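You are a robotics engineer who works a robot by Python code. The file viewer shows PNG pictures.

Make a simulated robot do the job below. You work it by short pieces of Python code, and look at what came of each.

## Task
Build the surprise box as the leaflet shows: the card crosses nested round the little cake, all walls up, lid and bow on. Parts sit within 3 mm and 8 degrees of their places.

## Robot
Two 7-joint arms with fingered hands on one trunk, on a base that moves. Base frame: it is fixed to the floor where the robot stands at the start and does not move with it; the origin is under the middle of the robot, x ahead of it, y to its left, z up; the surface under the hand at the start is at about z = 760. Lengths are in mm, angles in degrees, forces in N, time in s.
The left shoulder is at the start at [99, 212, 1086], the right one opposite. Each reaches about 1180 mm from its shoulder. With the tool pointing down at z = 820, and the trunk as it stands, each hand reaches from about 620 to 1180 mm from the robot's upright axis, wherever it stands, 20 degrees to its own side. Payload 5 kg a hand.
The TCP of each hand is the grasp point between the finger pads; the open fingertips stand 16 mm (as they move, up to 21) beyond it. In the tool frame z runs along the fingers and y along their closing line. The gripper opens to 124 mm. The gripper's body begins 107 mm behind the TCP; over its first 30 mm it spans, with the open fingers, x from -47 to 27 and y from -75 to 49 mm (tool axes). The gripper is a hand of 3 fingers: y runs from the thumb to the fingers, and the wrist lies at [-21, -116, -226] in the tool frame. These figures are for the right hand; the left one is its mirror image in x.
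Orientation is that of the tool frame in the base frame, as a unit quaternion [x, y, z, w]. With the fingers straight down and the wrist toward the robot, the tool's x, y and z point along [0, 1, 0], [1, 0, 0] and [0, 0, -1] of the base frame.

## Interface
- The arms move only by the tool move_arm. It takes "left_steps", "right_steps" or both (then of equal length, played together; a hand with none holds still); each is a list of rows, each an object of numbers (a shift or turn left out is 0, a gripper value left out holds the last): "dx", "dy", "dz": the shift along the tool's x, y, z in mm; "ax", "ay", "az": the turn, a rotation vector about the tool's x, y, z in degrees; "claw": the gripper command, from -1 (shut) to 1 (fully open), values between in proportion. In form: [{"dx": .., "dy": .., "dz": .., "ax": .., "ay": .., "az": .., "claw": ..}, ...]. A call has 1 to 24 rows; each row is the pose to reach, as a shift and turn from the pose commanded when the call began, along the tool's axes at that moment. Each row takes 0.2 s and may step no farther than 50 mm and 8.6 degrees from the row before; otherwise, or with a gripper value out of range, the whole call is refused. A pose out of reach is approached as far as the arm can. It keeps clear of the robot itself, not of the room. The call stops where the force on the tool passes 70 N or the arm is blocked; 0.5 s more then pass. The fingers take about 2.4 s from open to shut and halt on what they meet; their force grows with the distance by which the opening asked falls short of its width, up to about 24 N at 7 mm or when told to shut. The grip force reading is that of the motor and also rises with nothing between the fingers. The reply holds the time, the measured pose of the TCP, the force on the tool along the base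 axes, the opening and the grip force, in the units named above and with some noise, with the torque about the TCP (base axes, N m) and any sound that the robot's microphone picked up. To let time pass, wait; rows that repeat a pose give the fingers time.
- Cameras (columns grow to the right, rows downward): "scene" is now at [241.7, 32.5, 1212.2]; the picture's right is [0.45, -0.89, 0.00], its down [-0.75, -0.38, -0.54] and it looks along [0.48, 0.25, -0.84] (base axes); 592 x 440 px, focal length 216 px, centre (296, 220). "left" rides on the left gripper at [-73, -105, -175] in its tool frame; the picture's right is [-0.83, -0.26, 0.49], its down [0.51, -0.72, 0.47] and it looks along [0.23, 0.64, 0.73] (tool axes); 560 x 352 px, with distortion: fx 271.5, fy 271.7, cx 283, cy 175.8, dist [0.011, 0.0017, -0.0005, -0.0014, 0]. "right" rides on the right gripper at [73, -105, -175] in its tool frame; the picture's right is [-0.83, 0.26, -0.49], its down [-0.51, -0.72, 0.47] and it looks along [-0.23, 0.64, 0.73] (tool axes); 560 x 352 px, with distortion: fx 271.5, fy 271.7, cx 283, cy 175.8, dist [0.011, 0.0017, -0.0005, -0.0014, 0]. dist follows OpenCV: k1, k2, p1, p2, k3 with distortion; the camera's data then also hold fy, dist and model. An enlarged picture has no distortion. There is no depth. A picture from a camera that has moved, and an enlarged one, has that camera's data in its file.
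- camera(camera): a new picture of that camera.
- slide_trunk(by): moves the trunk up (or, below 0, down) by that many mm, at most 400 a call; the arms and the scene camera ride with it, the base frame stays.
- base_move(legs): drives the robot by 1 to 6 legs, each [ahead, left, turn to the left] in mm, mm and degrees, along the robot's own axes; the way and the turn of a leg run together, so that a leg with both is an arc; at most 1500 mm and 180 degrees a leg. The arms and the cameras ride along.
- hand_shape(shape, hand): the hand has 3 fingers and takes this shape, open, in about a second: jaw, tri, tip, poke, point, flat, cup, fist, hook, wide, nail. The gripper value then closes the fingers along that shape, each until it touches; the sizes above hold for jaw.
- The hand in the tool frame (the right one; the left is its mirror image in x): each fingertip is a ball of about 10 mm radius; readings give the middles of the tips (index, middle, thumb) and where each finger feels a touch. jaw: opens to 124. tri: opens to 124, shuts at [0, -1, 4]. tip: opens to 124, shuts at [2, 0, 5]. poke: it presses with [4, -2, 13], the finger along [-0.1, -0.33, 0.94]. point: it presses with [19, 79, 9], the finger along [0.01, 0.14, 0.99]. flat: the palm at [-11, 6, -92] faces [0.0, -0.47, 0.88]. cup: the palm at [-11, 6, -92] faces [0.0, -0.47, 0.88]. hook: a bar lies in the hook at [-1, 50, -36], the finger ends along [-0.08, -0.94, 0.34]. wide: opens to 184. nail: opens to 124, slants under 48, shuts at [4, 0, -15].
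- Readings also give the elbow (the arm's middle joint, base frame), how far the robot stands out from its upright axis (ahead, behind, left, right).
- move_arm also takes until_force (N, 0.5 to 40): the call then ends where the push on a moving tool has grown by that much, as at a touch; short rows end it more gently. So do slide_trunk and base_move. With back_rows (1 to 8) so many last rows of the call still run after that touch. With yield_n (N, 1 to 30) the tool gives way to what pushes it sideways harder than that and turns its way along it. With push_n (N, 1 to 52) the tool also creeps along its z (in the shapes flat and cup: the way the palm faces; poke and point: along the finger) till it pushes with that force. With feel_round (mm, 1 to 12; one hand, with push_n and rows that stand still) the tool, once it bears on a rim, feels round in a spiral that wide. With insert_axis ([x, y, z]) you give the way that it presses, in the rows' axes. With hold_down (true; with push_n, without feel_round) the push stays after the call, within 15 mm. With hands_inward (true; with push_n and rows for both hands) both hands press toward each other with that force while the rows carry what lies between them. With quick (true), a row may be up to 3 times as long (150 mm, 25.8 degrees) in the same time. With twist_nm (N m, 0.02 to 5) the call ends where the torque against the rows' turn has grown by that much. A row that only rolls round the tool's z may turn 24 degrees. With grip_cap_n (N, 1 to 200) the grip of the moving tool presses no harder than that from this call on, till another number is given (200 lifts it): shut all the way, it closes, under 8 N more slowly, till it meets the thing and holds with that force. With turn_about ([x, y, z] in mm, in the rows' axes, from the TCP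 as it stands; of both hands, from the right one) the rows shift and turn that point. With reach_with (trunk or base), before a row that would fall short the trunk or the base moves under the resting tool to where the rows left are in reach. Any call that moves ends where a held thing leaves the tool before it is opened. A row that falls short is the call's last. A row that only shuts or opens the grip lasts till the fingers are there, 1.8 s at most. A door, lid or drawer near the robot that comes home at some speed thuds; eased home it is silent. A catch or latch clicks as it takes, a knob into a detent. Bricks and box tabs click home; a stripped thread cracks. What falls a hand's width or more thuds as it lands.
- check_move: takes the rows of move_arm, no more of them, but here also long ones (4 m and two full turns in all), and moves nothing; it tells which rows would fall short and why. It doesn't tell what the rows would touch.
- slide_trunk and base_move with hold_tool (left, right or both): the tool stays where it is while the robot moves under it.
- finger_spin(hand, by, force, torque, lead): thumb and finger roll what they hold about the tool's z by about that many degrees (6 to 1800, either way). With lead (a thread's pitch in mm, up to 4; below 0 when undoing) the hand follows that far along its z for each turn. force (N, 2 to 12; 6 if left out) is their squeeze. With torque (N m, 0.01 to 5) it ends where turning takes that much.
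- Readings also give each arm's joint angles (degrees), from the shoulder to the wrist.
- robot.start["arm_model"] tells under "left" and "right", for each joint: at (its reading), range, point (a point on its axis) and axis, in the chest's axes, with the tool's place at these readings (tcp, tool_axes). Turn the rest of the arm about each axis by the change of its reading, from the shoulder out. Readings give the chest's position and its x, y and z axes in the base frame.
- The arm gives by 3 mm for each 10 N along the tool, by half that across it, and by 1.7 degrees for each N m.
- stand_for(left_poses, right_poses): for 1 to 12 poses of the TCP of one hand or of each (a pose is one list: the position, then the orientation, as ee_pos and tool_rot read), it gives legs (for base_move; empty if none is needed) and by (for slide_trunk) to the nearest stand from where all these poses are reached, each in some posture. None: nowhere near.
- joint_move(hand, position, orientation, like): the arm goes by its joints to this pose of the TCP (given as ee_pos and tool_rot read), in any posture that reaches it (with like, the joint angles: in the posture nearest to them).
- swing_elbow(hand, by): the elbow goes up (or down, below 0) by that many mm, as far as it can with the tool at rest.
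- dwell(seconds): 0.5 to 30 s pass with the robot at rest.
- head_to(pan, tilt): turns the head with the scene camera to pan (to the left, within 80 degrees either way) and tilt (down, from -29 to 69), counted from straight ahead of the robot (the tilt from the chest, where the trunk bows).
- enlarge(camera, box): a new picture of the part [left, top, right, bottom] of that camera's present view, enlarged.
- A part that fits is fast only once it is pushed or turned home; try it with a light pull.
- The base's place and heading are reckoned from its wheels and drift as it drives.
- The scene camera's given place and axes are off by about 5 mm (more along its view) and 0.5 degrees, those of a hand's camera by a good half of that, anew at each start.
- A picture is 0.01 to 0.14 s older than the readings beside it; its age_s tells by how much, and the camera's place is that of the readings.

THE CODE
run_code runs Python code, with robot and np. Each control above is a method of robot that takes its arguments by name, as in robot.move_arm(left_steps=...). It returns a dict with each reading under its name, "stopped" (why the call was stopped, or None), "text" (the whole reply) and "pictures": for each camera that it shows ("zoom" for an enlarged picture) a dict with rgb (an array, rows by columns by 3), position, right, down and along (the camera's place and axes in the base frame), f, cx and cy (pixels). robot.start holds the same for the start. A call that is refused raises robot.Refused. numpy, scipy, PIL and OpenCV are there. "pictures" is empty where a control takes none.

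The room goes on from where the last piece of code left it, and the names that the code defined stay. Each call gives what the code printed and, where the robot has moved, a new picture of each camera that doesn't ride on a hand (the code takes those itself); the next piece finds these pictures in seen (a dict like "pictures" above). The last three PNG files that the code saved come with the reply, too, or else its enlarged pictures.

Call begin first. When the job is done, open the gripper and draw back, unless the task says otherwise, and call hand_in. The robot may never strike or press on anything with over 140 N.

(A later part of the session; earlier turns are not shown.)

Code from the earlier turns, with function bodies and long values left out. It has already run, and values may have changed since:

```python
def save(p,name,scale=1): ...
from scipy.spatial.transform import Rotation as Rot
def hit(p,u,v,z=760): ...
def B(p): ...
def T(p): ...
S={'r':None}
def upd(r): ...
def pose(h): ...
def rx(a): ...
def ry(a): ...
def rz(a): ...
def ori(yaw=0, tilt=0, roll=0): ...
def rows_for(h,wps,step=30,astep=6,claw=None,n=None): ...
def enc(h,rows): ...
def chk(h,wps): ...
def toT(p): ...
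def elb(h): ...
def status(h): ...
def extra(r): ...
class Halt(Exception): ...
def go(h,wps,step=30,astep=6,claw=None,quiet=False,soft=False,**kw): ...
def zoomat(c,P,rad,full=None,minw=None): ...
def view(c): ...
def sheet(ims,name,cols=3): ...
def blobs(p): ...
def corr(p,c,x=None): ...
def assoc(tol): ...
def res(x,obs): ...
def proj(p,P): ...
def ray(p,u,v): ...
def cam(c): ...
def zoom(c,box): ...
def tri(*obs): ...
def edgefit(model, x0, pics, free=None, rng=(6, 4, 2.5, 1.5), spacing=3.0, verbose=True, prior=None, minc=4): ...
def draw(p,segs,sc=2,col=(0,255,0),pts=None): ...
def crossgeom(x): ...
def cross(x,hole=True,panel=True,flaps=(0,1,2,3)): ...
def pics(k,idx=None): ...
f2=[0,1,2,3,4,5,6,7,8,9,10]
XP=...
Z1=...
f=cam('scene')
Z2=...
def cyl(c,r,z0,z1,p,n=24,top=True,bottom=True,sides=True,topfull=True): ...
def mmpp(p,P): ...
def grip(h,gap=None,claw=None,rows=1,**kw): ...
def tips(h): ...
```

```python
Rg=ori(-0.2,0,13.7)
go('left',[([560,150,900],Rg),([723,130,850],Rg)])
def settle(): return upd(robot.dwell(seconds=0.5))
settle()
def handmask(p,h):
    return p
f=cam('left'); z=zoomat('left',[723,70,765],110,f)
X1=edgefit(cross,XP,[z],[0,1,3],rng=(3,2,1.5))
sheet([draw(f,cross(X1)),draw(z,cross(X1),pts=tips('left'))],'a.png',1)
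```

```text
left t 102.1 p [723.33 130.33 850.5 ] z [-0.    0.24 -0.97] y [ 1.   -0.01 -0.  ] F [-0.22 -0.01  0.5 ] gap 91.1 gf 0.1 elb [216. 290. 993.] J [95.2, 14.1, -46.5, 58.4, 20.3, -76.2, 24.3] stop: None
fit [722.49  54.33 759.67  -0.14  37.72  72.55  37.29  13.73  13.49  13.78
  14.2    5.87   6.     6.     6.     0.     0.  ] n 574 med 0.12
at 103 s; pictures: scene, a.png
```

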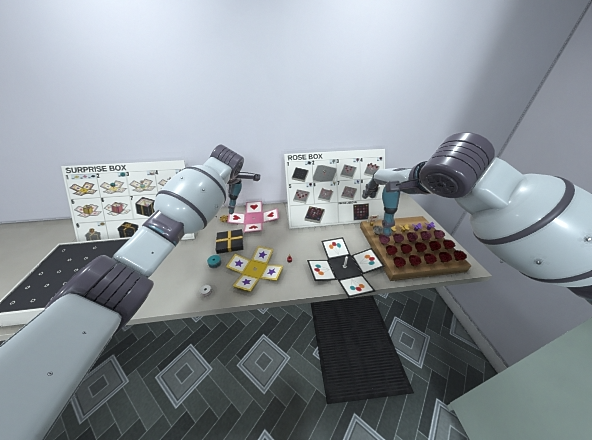

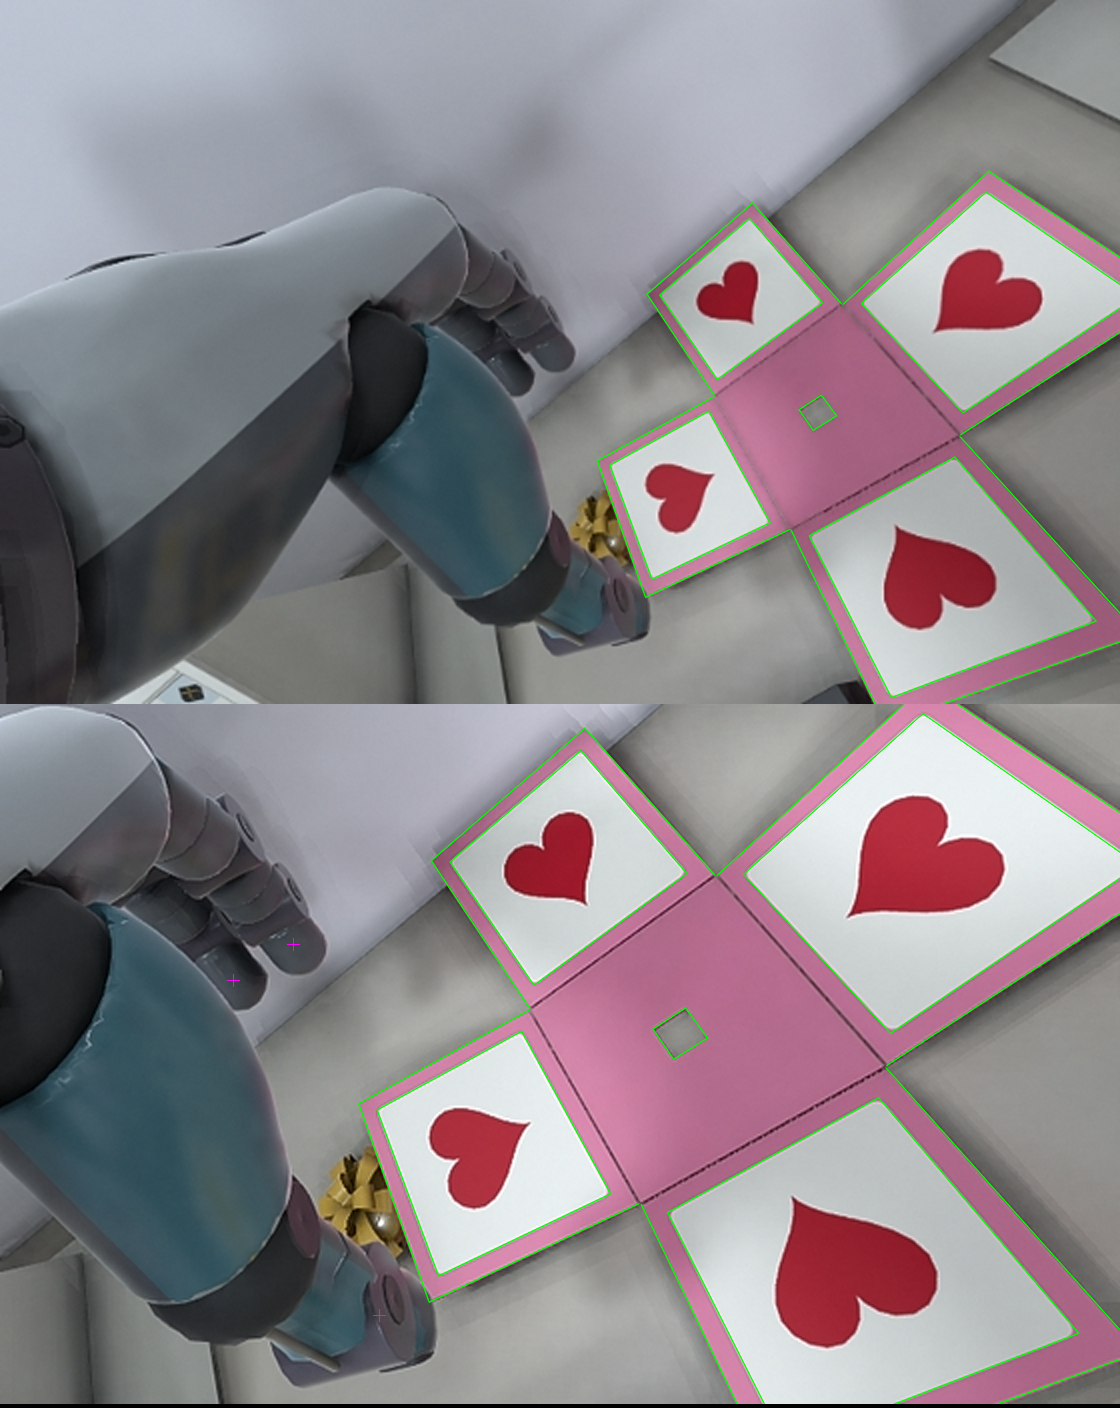

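```python
def extra(r):
    keys=('t:','left_ee','left_tool','left_contact','left_moment','left_finger_gap','left_fingertips','left_grip','left_shape','left_joint','left_elbow','right_ee','right_tool','right_contact','right_moment','right_finger_gap','right_fingertips','right_grip','right_shape','right_joint','right_elbow','trunk travel','robot x','stands out','chest','head pan','stops so far','left joints allow','right joints allow','left_mean','right_mean')
    e=[l for l in r['text'].split('\n') if not l.startswith(keys) and l.strip()]
    if e: print('  >>',' | '.join(e))
def fine(h,p,R=None,n=2,tol=0.35):
    for i in range(n):
        settle(); q,Q=pose(h)
        if np.linalg.norm(q-p)<tol and (R is None or np.degrees(Rot.from_matrix(Q.T@R).magnitude())<0.3): break
        go(h,[(p,R)],quiet=True)
    settle(); status(h)
go('left',[([722.5,141.3,792],Rg)],step=15)
fine('left',[722.5,141.3,786],Rg)
print(tips('left'))
r=go('left',[([722.5,141.3,772],Rg)],step=1.0,until_force=2.0)
print(tips('left'))
```

```text
left t 103.9 p [721.47 142.09 792.  ] z [-0.    0.24 -0.97] y [ 1.   -0.01 -0.01] F [0.38 0.38 0.4 ] gap 91.1 gf 0.0 elb [204. 290. 970.] J [92.3, 14.5, -47.7, 56.3, 19.7, -71.3, 25.3] stop: None
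left t 107.3 p [721.73 140.9  786.7 ] z [-0.    0.24 -0.97] y [ 1. -0. -0.] F [-0.09  0.04 -0.2 ] gap 91.1 gf 0.0 elb [203. 287. 971.] J [92.2, 14.3, -47.7, 55.6, 19.5, -70.7, 25.2] stop: None
[[777.08 133.33 780.37]
 [777.99 156.9  785.43]
 [664.62 142.35 784.43]]
  >> left_touch: [[-12.8, 60.7, 14.5], -, -] | stopped in row 11 (left hand): the force on the tool changed by as much as was asked; the commanded pose now lies on the row's line, as far along as the tool got
left t 110.1 p [721.93 139.07 777.3 ] z [ 0.    0.23 -0.97] y [ 1. -0.  0.] F [-0.34 -0.29  0.1 ] gap 91.2 gf 0.0 elb [202. 288. 966.] J [91.6, 14.2, -47.7, 55.4, 19.0, -69.9, 25.6] stop: stopped in row 11 (left hand): the force on the tool changed by as much as was asked; the commanded pose now lies on the row's line, as far along as the tool got
[[777.3  131.45 771.28]
 [778.21 155.04 776.25]
 [664.84 140.55 774.74]]
at 110 s; pictures: scene
```

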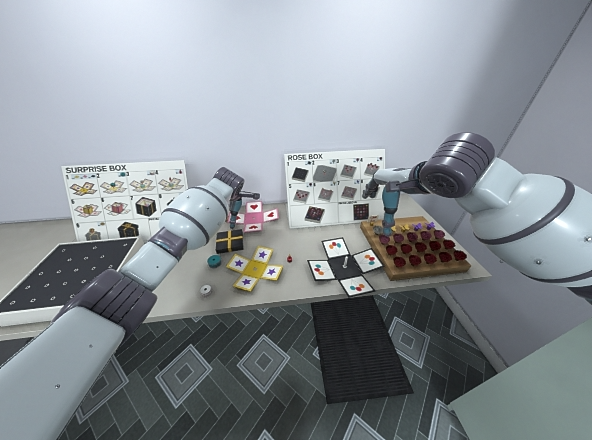

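```python
go('left',[([722.5,141.5,779],Rg)])
fine('left',[722.5,141.5,778.0],Rg)
r=grip('left',60,rows=4,grip_cap_n=5); status('left'); print(r['left_fingertips'])
r=settle(); extra(r)
f=cam('left'); z=zoomat('left',[723,90,765],75,f)
X1=edgefit(cross,X1,[z],[0,1,3,8],rng=(3,2,1.5))
s_=zoomat('scene',[723,100,770],70)
sheet([draw(z,cross(X1),pts=tips('left')),draw(s_,None,pts=tips('left'))],'a.png',1)
```

```text
left t 111.2 p [722.59 142.92 779.  ] z [ 0.    0.24 -0.97] y [ 1.   -0.01  0.  ] F [0.09 0.72 0.4 ] gap 91.1 gf 0.1 elb [202. 290. 969.] J [91.8, 14.3, -47.6, 55.1, 19.2, -69.8, 25.2] stop: None
  >> left_touch: [[-13.3, 59.9, 15.3], -, -]
left t 113.8 p [722.84 143.25 778.5 ] z [ 0.    0.24 -0.97] y [ 1.   -0.01  0.  ] F [-0.39 -0.16  0.1 ] gap 91.1 gf 0.1 elb [202. 287. 970.] J [91.8, 14.2, -47.6, 55.1, 19.1, -69.8, 25.2] stop: None
  >> left_touch: [[-8.4, 36.0, 5.3], [14.7, 35.6, 4.6], [0.1, -38.9, 6.0]]
left t 115.1 p [722.8  143.16 778.6 ] z [-0.    0.24 -0.97] y [ 1. -0. -0.] F [ 0.38 -0.38 -0.3 ] gap 70.0 gf 4.8 elb [202. 287. 970.] J [91.8, 14.2, -47.6, 55.1, 19.1, -69.8, 25.2] stop: None
[[-7.7, 44.1, 4.7], [15.0, 45.5, 6.0], [-0.1, -46.9, 3.7]]
  >> left_touch: [[-7.6, 36.2, 4.6], [14.8, 36.0, 4.6], [-0.5, -37.7, 5.6]]
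fit [722.36  56.53 759.67  -0.55  37.72  72.55  37.29  13.73  14.12  13.78
  14.2    5.87   6.     6.     6.     0.     0.  ] n 308 med 0.21
at 116 s; pictures: scene, a.png
```

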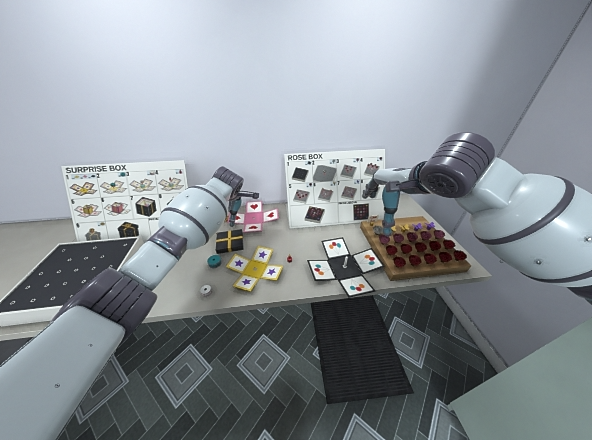

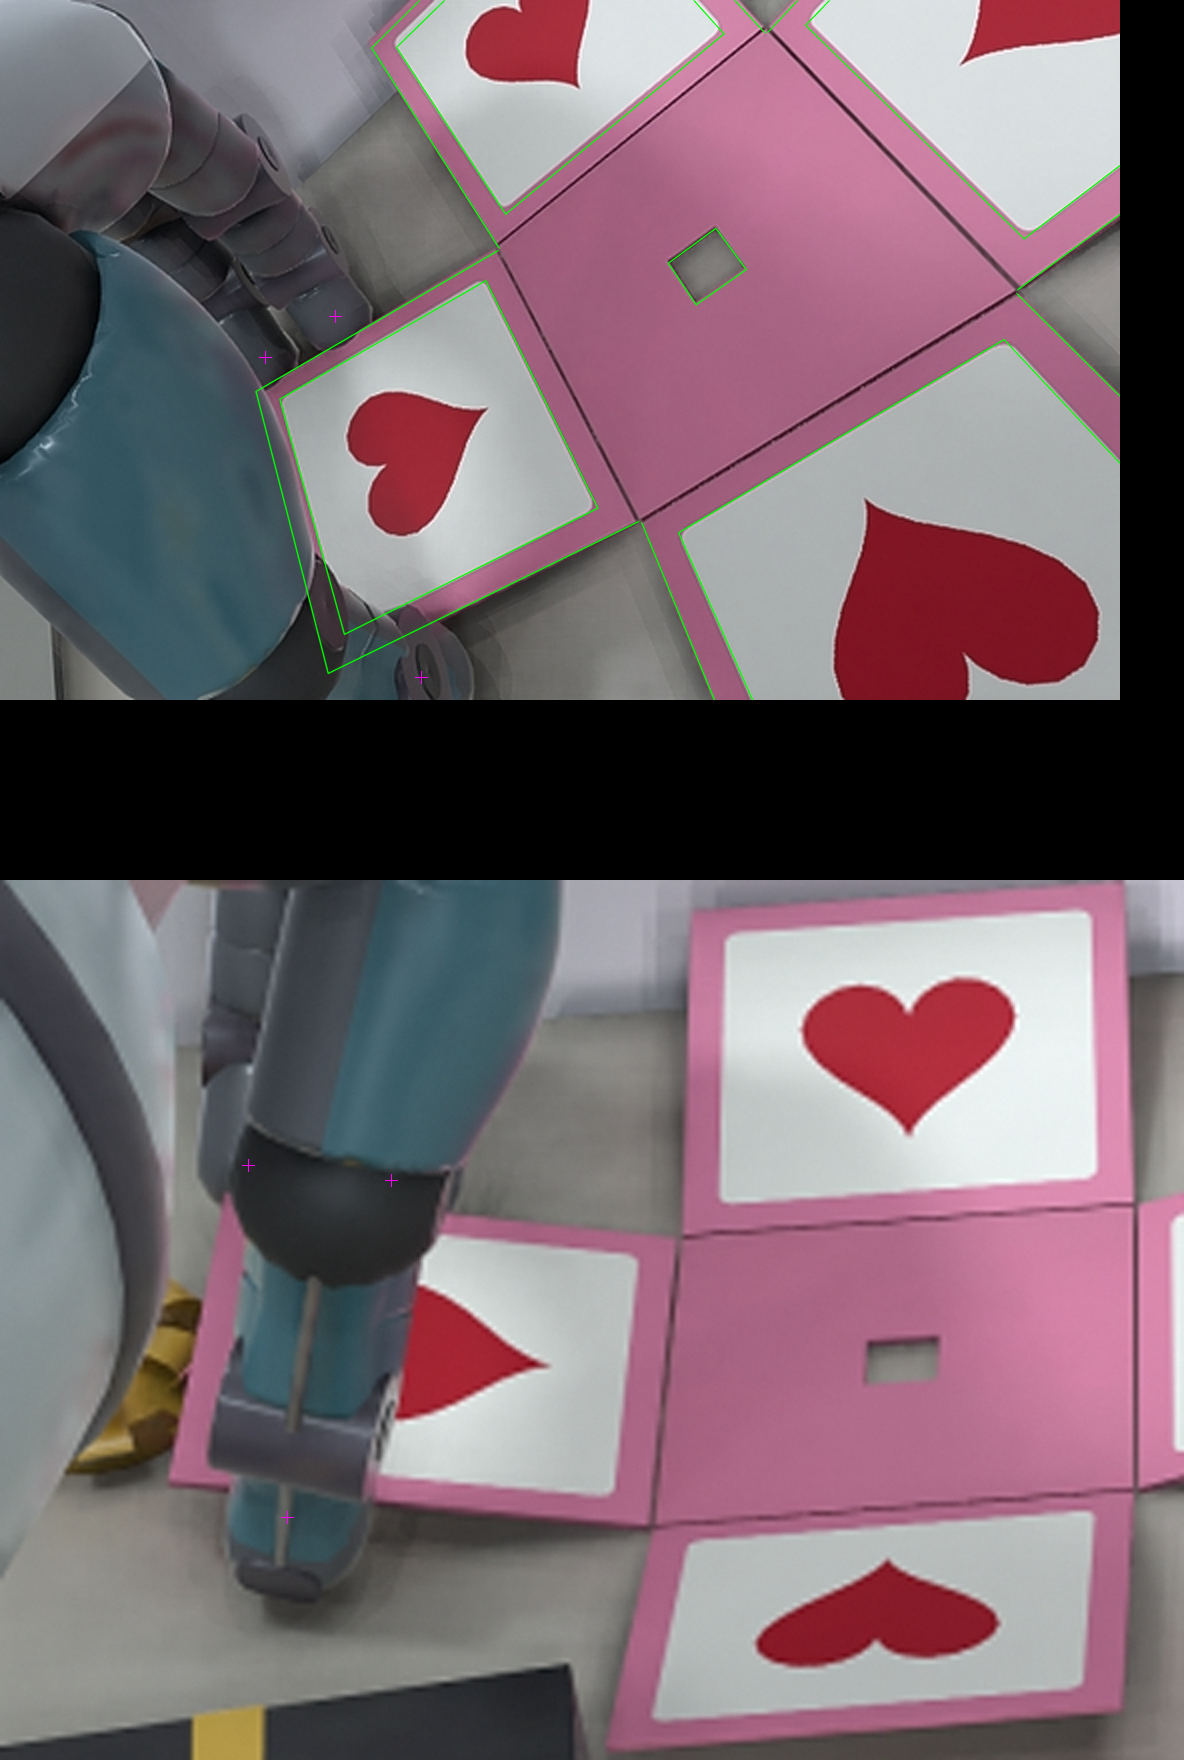

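```python
p,R=pose('left')
go('left',[(p+[-2,0,22],R)],step=3)
settle()
f=cam('left'); z=zoomat('left',[723,60,780],110,f)
s_=zoomat('scene',[723,60,780],110)
X2=X1.copy(); X2[:3]+=pose('left')[0]-p
sheet([draw(z,cross(X2)),draw(s_,cross(X2))],'a.png',1)
```

```text
>> left_touch: [[-8.8, 35.6, 6.2], [15.2, 35.9, 5.1], [-0.5, -36.9, 7.8]]
left t 117.6 p [721.12 142.03 800.8 ] z [ 0.    0.24 -0.97] y [ 1.   -0.01  0.  ] F [ 0.01  0.54 -0.9 ] gap 69.7 gf 5.0 elb [206. 289. 974.] J [92.4, 14.7, -47.0, 57.1, 19.4, -72.1, 24.9] stop: None
at 118 s; pictures: scene, a.png
```

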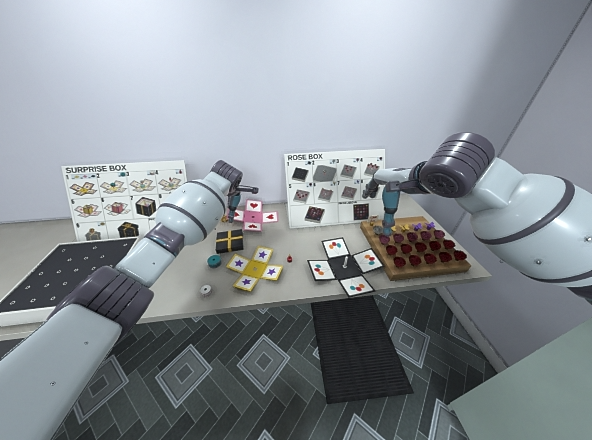

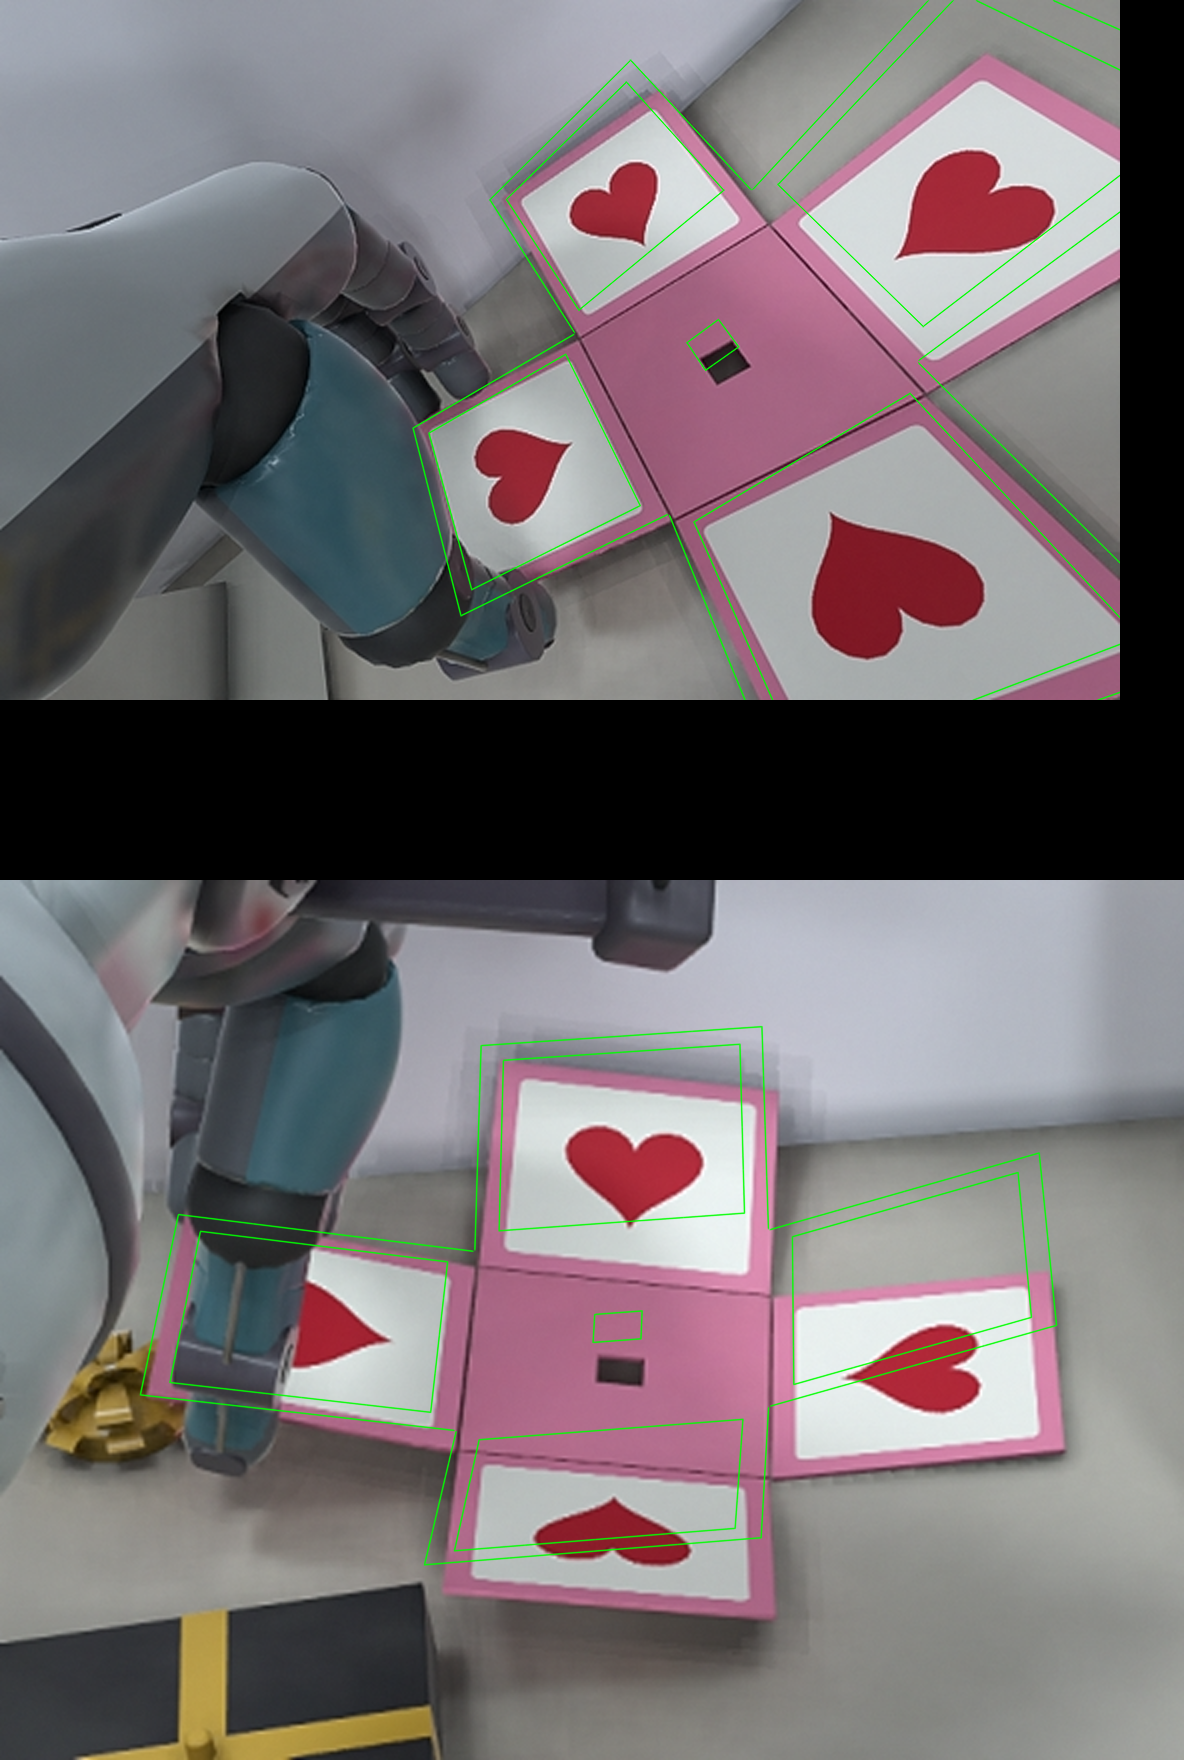

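```python
def hang(X,k,droop):
    # turn base about hinge k by droop degrees (base goes down), flap k fixed
    c,R,fl=crossgeom(X); o,d,t=fl[k]; Q=Rot.from_rotvec(np.radians(-droop)*t).as_matrix()
    c2=o+Q@(c-o); R2=Q@R; e=Rot.from_matrix(R2).as_euler('XYZ',degrees=True)
    Y=X.copy(); Y[:3]=c2; Y[15],Y[16],Y[3]=e; Y[7+k]-=droop; return Y
FA=[0,1,2,3,7,8,9,10,15,16]
Xh=hang(X2,1,11); Xh[2]-=3; print(Xh)
Xh=edgefit(cross,Xh,[z,s_],FA,rng=(4,3,2,1.5,1.5))
p,R=pose('left')
go('left',[(p+[-3,0,22],R)],step=3)
settle()
f=cam('left'); z=zoomat('left',[723,60,790],110,f)
s_=zoomat('scene',[723,60,790],110)
X3=Xh.copy(); X3[:3]+=pose('left')[0]-p
sheet([draw(z,cross(X3)),draw(s_,cross(X3))],'a.png',1)
```

```text
[720.73  56.18 771.88  -0.54  37.72  72.55  37.29  13.73   3.12  13.78
  14.2    5.87   6.     6.     6.    11.    -0.1 ]
fit [721.06  56.7  768.09  -0.75  37.72  72.55  37.29  13.6    7.24  16.75
  14.05   5.87   6.     6.     6.    12.18  -1.16] n 1117 med 0.22
  >> stopped in row 7 (left hand): the held thing left the tool; the commanded pose is now the measured one
left t 119.8 p [719.24 141.95 813.2 ] z [ 0.    0.24 -0.97] y [ 1.   -0.01  0.  ] F [-0.04 -0.09  0.2 ] gap 56.3 gf 4.5 elb [206. 295. 976.] J [92.7, 15.0, -46.6, 58.3, 19.6, -73.5, 24.7] stop: stopped in row 7 (left hand): the held thing left the tool; the commanded pose is now the measured one
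Traceback (most recent call last):
  File "code27", line 11, in <module>
    go('left',[(p+[-3,0,22],R)],step=3)
    ~~^^^^^^^^^^^^^^^^^^^^^^^^^^^^^^^^^
  File "code11", line 24, in go
    if not soft and 'until_force' not in kw: status(h); raise Halt(r['stopped'])
                                                        ^^^^^^^^^^^^^^^^^^^^^^^^
Halt: stopped in row 7 (left hand): the held thing left the tool; the commanded pose is now the measured one
at 120 s; pictures: scene
```

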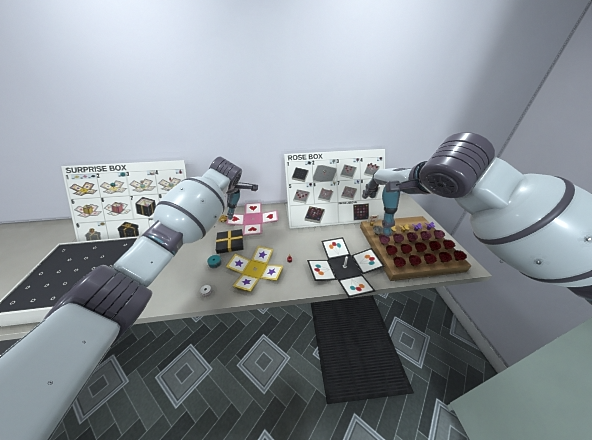

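```python
grip('left',92,rows=2)
go('left',[([720,135,840],Rg)]); settle()
f=cam('left'); z=zoomat('left',[723,60,765],110,f); s_=zoomat('scene',[723,60,770],110)
X1=edgefit(cross,XP,[z,s_],[0,1,3,7,8,9,10],rng=(6,4,3,2,1.5))
sheet([draw(z,cross(X1)),draw(s_,cross(X1))],'a.png',1)
```

```text
left t 121.7 p [719.6  134.85 840.7 ] z [-0.    0.24 -0.97] y [ 1. -0. -0.] F [-0.08  0.58 -0.8 ] gap 92.0 gf 0.2 elb [209. 289. 986.] J [94.1, 14.6, -46.1, 59.0, 19.8, -75.7, 24.3] stop: None
fit [718.52  58.41 759.67  -0.04  37.72  72.55  37.29   9.02  10.45   6.02
   7.72   5.87   6.     6.     6.     0.     0.  ] n 1159 med 0.2
at 122 s; pictures: scene, a.png
```

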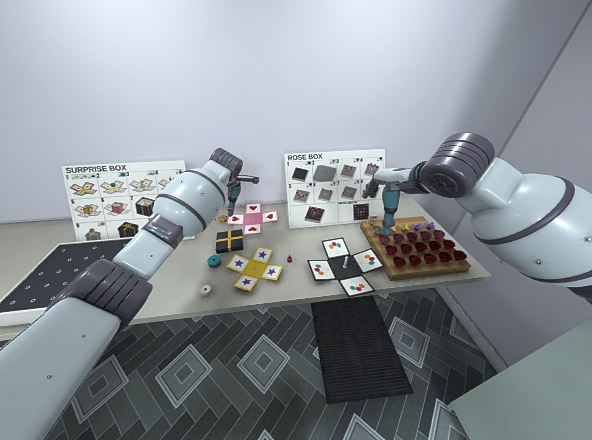

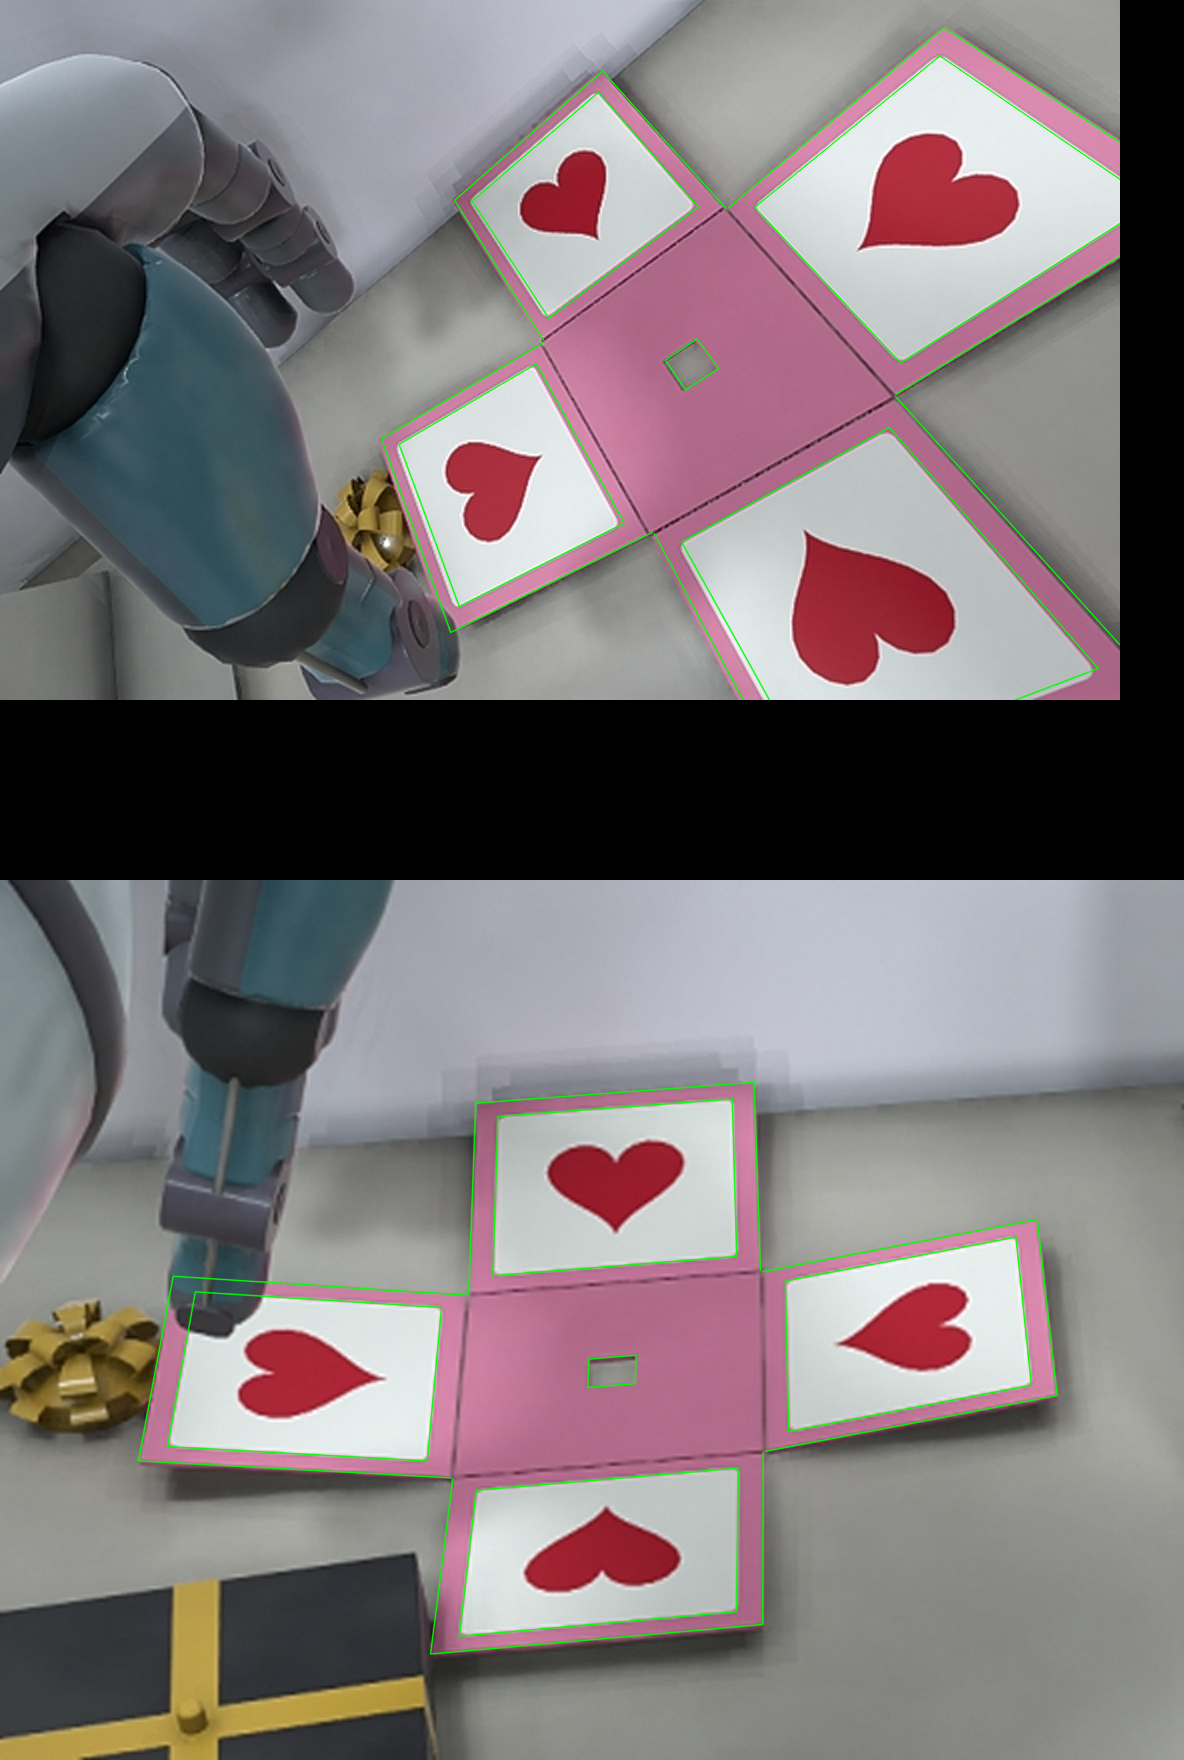

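```python
XP=X1.copy()
go('left',[([600,130,950],ori(0,0,0)),([400,60,1000],ori(-75,0,0))])
settle()
cs=cam('scene'); print(cs['position'])
p,R=pose('left'); d=p-cs['position']; d/=np.linalg.norm(d); print(d, R[:,0])
print(chk('left',[([400,60,1020],ori(-85,0,-20))]))
```

```text
left t 126.4 p [399.98  59.33 999.8 ] z [ 0. -0. -1.] y [ 0.26 -0.97  0.  ] F [-0.89 -0.06  0.4 ] gap 92.0 gf 0.0 elb [138. 416. 950.] J [84.7, 30.1, -31.8, 106.0, 77.7, -95.8, -19.5] stop: None
[ -57.45  -29.99 1349.05]
[ 0.79  0.15 -0.6 ] [ 0.97  0.26 -0.  ]
every row is in reach
left fingertips at the last pose, as now bent (base frame): [[363.0, 158.0, 1018.0], [382.0, 168.0, 1010.0], [317.0, 261.0, 1016.0]]
at 127 s; pictures: scene
```

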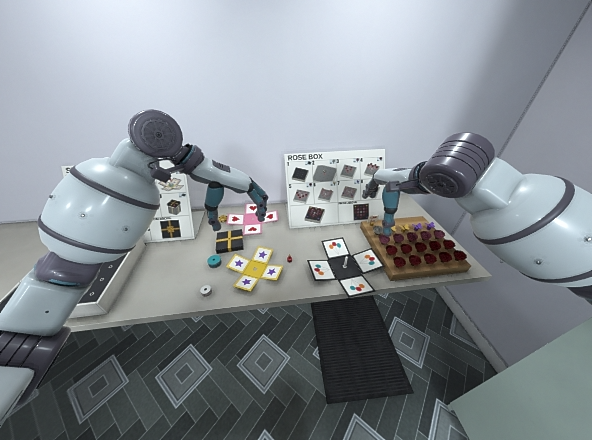

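```python
go('left',[([420,55,1080],ori(-80,0,-29))]); settle()
def handpic(h='left',cy=0,cz=-25,rad=60,c='scene'):
    p,R=pose(h); z=zoomat(c,p+R@[0,cy,cz],rad)
    segs=[]
    for y in range(-100,101,20): segs.append((p+R@[0,y,-100],p+R@[0,y,20]))
    for zz in range(-100,21,20): segs.append((p+R@[0,-100,zz],p+R@[0,100,zz]))
    im=draw(z,None,sc=1,pts=tips(h)); g=draw(z,segs,sc=1,col=(255,255,0))
    return (im*0.7+g*0.3).astype(np.uint8)
ims=[]
for g in (75,60,30,3):
    grip('left',g,rows=2); settle(); ims.append(handpic())
sheet(ims,'a.png',2)
```

```text
left t 128.4 p [ 420.76   54.53 1080.5 ] z [-0.47 -0.08 -0.88] y [ 0.17 -0.98  0.  ] F [ 0.16 -0.39  0.3 ] gap 92.0 gf 0.0 elb [ 200.  392. 1047.] J [100.0, 27.0, -40.7, 80.4, 105.8, -103.4, -15.2] stop: None
at 137 s; pictures: scene, a.png
```

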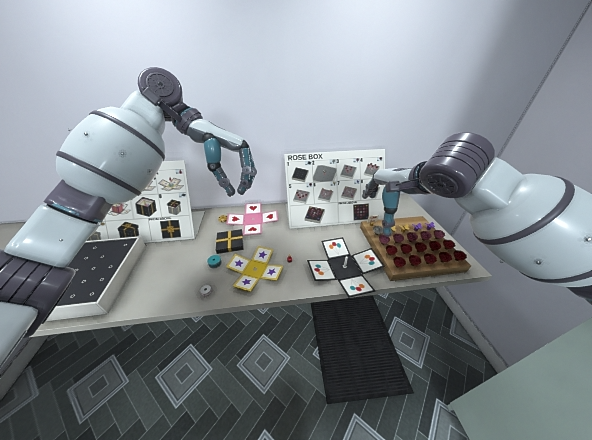

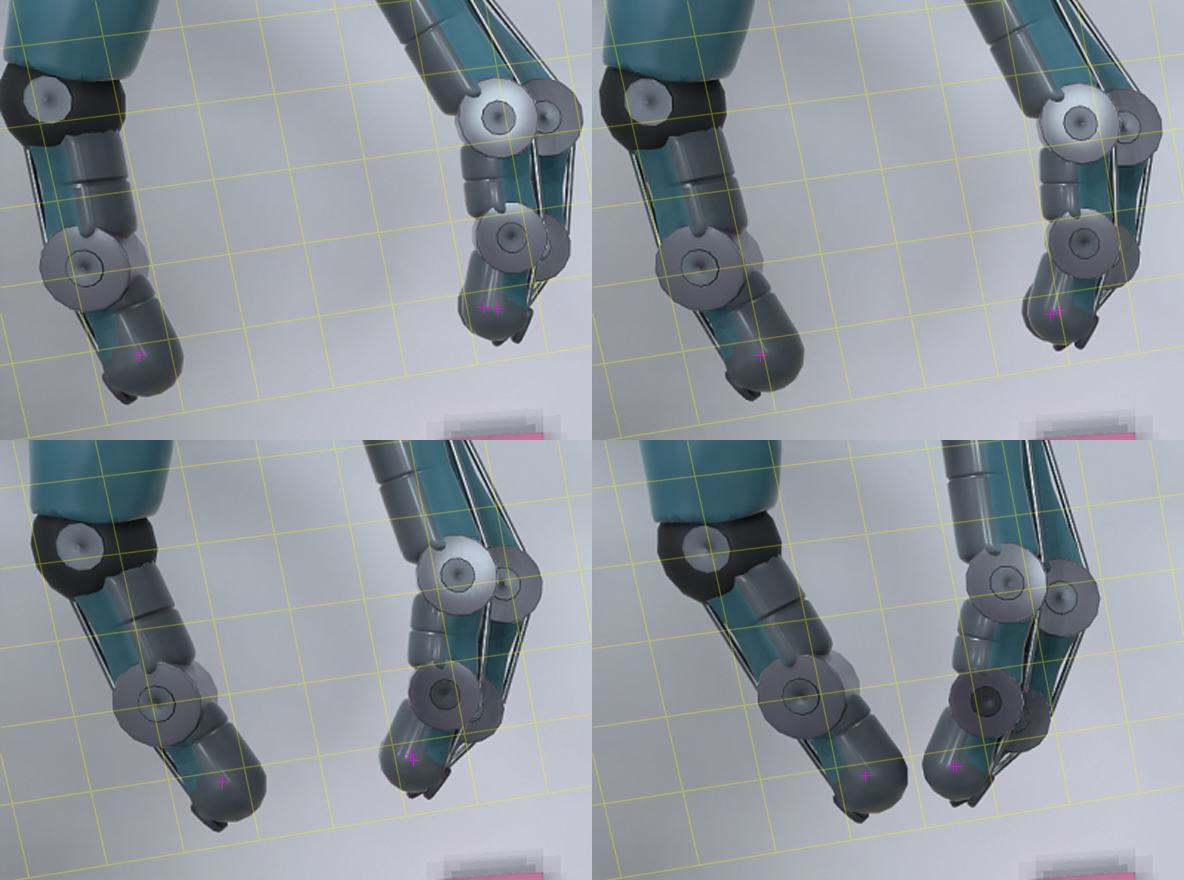

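```python
ims=[]
def shape(h,s_):
    r=upd(robot.hand_shape(shape=s_,hand=h)); extra(r); return r
for s_,gs in (('nail',(75,45,10)),('tip',(60,10)),('poke',(None,))):
    shape('left',s_)
    for g in gs:
        if g is not None: grip('left',g,rows=2)
        r=settle(); ims.append(handpic()); print(s_,g,r['left_finger_gap'],r['left_fingertips'])
sheet(ims,'a.png',3)
```

```text
nail 75 74.7 [[-0.5, 47.5, 5.2], [13.1, -5.1, -57.0], [-0.4, -48.3, 4.3]]
nail 45 45.1 [[-2.7, 33.5, -13.2], [13.1, -5.1, -57.0], [-2.9, -33.0, -17.5]]
nail 10 9.5 [[-6.0, 15.1, -14.2], [12.3, -3.8, -57.0], [-3.0, -16.0, -16.4]]
tip 60 60.1 [[0.2, 38.9, 5.5], [12.3, -3.8, -57.0], [0.0, -40.6, 2.9]]
tip 10 9.3 [[-3.3, 15.8, 6.2], [12.3, -3.8, -57.0], [0.1, -16.4, 3.2]]
poke None 0.3 [[-4.1, 2.8, 3.7], [12.9, -4.0, -56.4], [-9.2, -3.4, -49.3]]
at 152 s; pictures: scene, a.png
```

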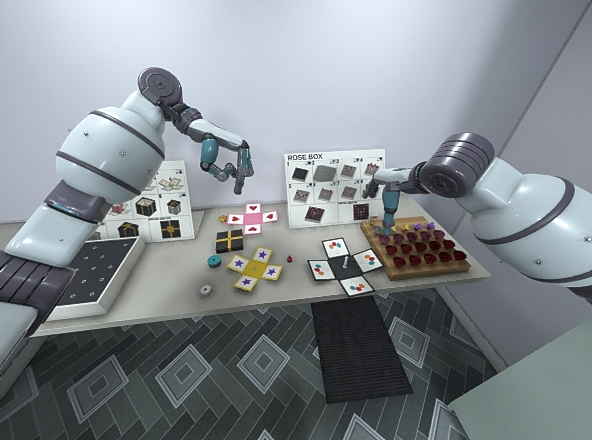

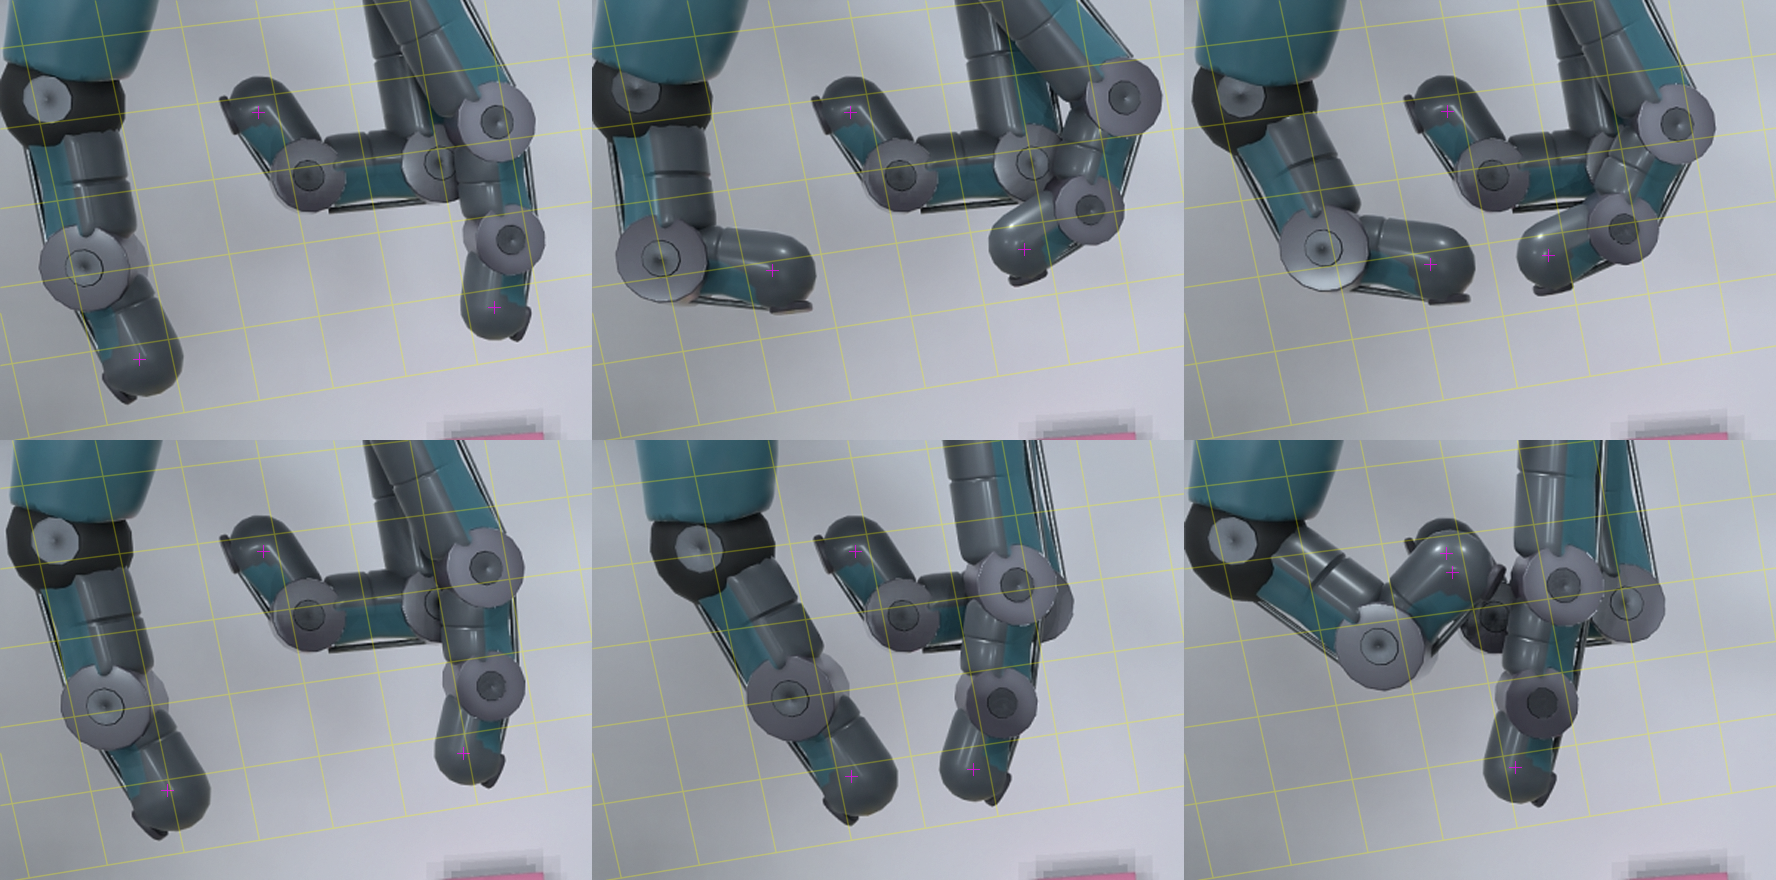

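```python
shape('left','jaw'); grip('left',92,rows=2)
def flappose(X,k,s,depth,ang=None,roll=None,side=1):
    # tool x along the flap (side=+1: +x outward), TCP so that flap mid-plane lies 'depth' above the ball centres
    X=X.copy()
    if ang is not None: X[7+k]=ang
    c,R,fl=crossgeom(X); o,d,t=fl[k]; n=np.cross(d,t)
    if roll is not None:
        X2=X.copy(); X2[7+k]=roll; d2=crossgeom(X2)[2][k][1]
    else: d2=d
    n2=np.cross(d2,t); xx=d2*side; zz=-n2; Rr=np.stack([xx,np.cross(zz,xx),zz],1)
    return o+d*s-n*0.5+n2*(4.5-depth),Rr
Rg=ori(0,0,9)
go('left',[([450,100,1000],ori(-30,0,0)),([600,140,920],Rg),([718.5,143,810],Rg)]); settle()
f=cam('left'); z=zoomat('left',[720,70,765],100,f); s_=zoomat('scene',[720,60,770],110)
X1=edgefit(cross,XP,[z],[0,1,3],rng=(3,2,1.5))
pg,Rg=flappose(X1,1,53,0,roll=9); print(pg,Rg)
fine('left',[pg[0],pg[1],783],Rg)
r=go('left',[([pg[0],pg[1],773],Rg)],step=1.0,until_force=1.5)
print(tips('left'))
```

```text
left t 159.3 p [716.92 143.92 806.4 ] z [-0.01  0.16 -0.99] y [ 1.   -0.   -0.01] F [-0.64  0.27 -0.4 ] gap 92.9 gf 0.1 elb [ 209.  329. 1005.] J [97.1, 19.9, -58.5, 58.8, 32.5, -69.1, 31.5] stop: None
fit [718.22  59.44 759.67  -0.15  37.72  72.55  37.29   9.02  10.45   6.02
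   7.72   5.87   6.     6.     6.     0.     0.  ] n 541 med 0.15
[718.46 148.66 773.24] [[ 0.    1.    0.  ]
 [ 0.99 -0.    0.16]
 [ 0.16 -0.   -0.99]]
left t 162.6 p [719.22 148.05 783.6 ] z [ 0.    0.15 -0.99] y [ 1. -0.  0.] F [-0.74  0.31  1.1 ] gap 92.9 gf 0.1 elb [ 202.  331. 1000.] J [96.1, 20.2, -59.8, 57.7, 32.3, -66.0, 32.2] stop: None
  >> stopped in row 9 (left hand): the force on the tool changed by as much as was asked; the commanded pose now lies on the row's line, as far along as the tool got
left t 164.8 p [717.71 148.58 776.6 ] z [-0.    0.16 -0.99] y [ 1. -0. -0.] F [ 0.21 -0.52  0.7 ] gap 92.9 gf 0.0 elb [203. 328. 997.] J [95.8, 19.9, -59.9, 57.1, 32.1, -65.7, 32.1] stop: stopped in row 9 (left hand): the force on the tool changed by as much as was asked; the commanded pose now lies on the row's line, as far along as the tool got
[[773.29 141.64 770.69]
 [774.13 164.32 775.17]
 [660.41 148.98 772.84]]
at 165 s; pictures: scene, 311_zoom.png, 313_zoom.png
```

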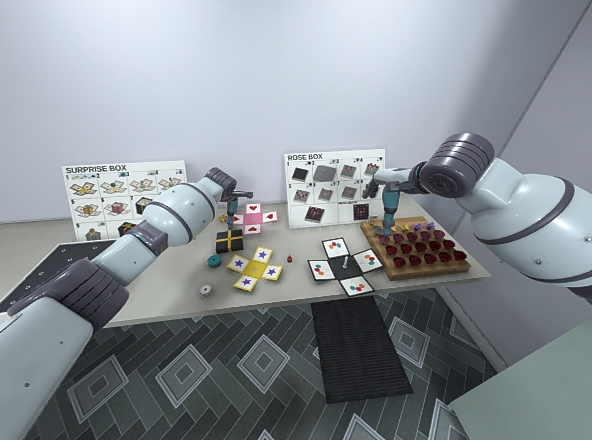

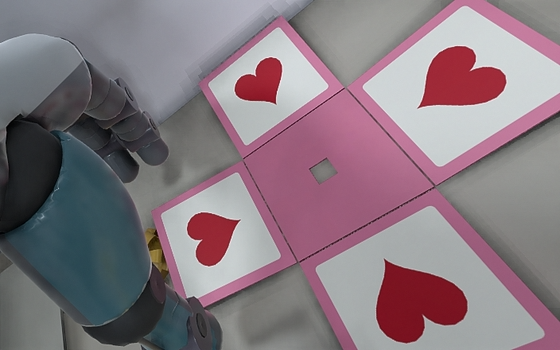

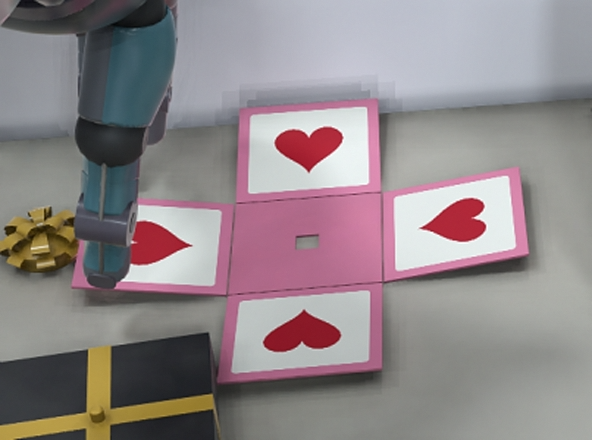

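```python
def arc(h,o,axis,deg,n,shift=(0,0,0)):
    p,R=pose(h); w=[]
    for i in range(1,n+1):
        Q=Rot.from_rotvec(np.radians(deg*i/n)*np.array(axis)).as_matrix(); w.append((o+Q@(p-o)+np.array(shift)*i/n,Q@R))
    return w
r=grip('left',60,rows=3,grip_cap_n=3); status('left'); print(r['left_fingertips'])
c,R,fl=crossgeom(X1); o,d,t=fl[1]
r=go('left',arc('left',o,-t,24,8,shift=(0,0,0.5)),soft=True)
f=cam('left'); z=zoomat('left',[720,70,770],100,f); s_=zoomat('scene',[720,60,770],110)
X2=X1.copy(); X2[8]+=22
X2=edgefit(cross,X2,[z,s_],FA,rng=(5,3,2,1.5))
sheet([draw(z,cross(X2)),draw(s_,cross(X2))],'a.png',1)
```

```text
>> left_touch: [[-11.5, 42.4, 13.4], [15.4, 35.1, 8.3], [-0.1, -39.5, 8.1]]
left t 166.4 p [717.93 148.59 777.3 ] z [-0.    0.16 -0.99] y [ 1. -0. -0.] F [0.17 0.15 1.2 ] gap 70.6 gf 3.7 elb [203. 328. 997.] J [95.9, 19.9, -59.9, 57.1, 32.0, -65.7, 32.1] stop: None
[[-7.4, 43.4, 4.7], [16.0, 43.1, 5.2], [-0.6, -46.9, 4.1]]
  >> stopped in row 5 (left hand): the held thing left the tool; the commanded pose is now the measured one
left t 167.8 p [718.1  145.15 785.6 ] z [-0.    0.33 -0.94] y [ 1.  0. -0.] F [ 0.46 -0.2  -0.1 ] gap 59.6 gf 2.6 elb [ 215.  306. 1009.] J [97.9, 17.1, -63.9, 55.8, 25.4, -70.8, 32.4] stop: stopped in row 5 (left hand): the held thing left the tool; the commanded pose is now the measured one
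fit [716.06  58.55 760.21  -0.5   37.72  72.55  37.29   7.57  32.92   5.98
   7.44   5.87   6.     6.     6.    -0.29  -0.03] n 1001 med 0.21
at 168 s; pictures: scene, a.png
```

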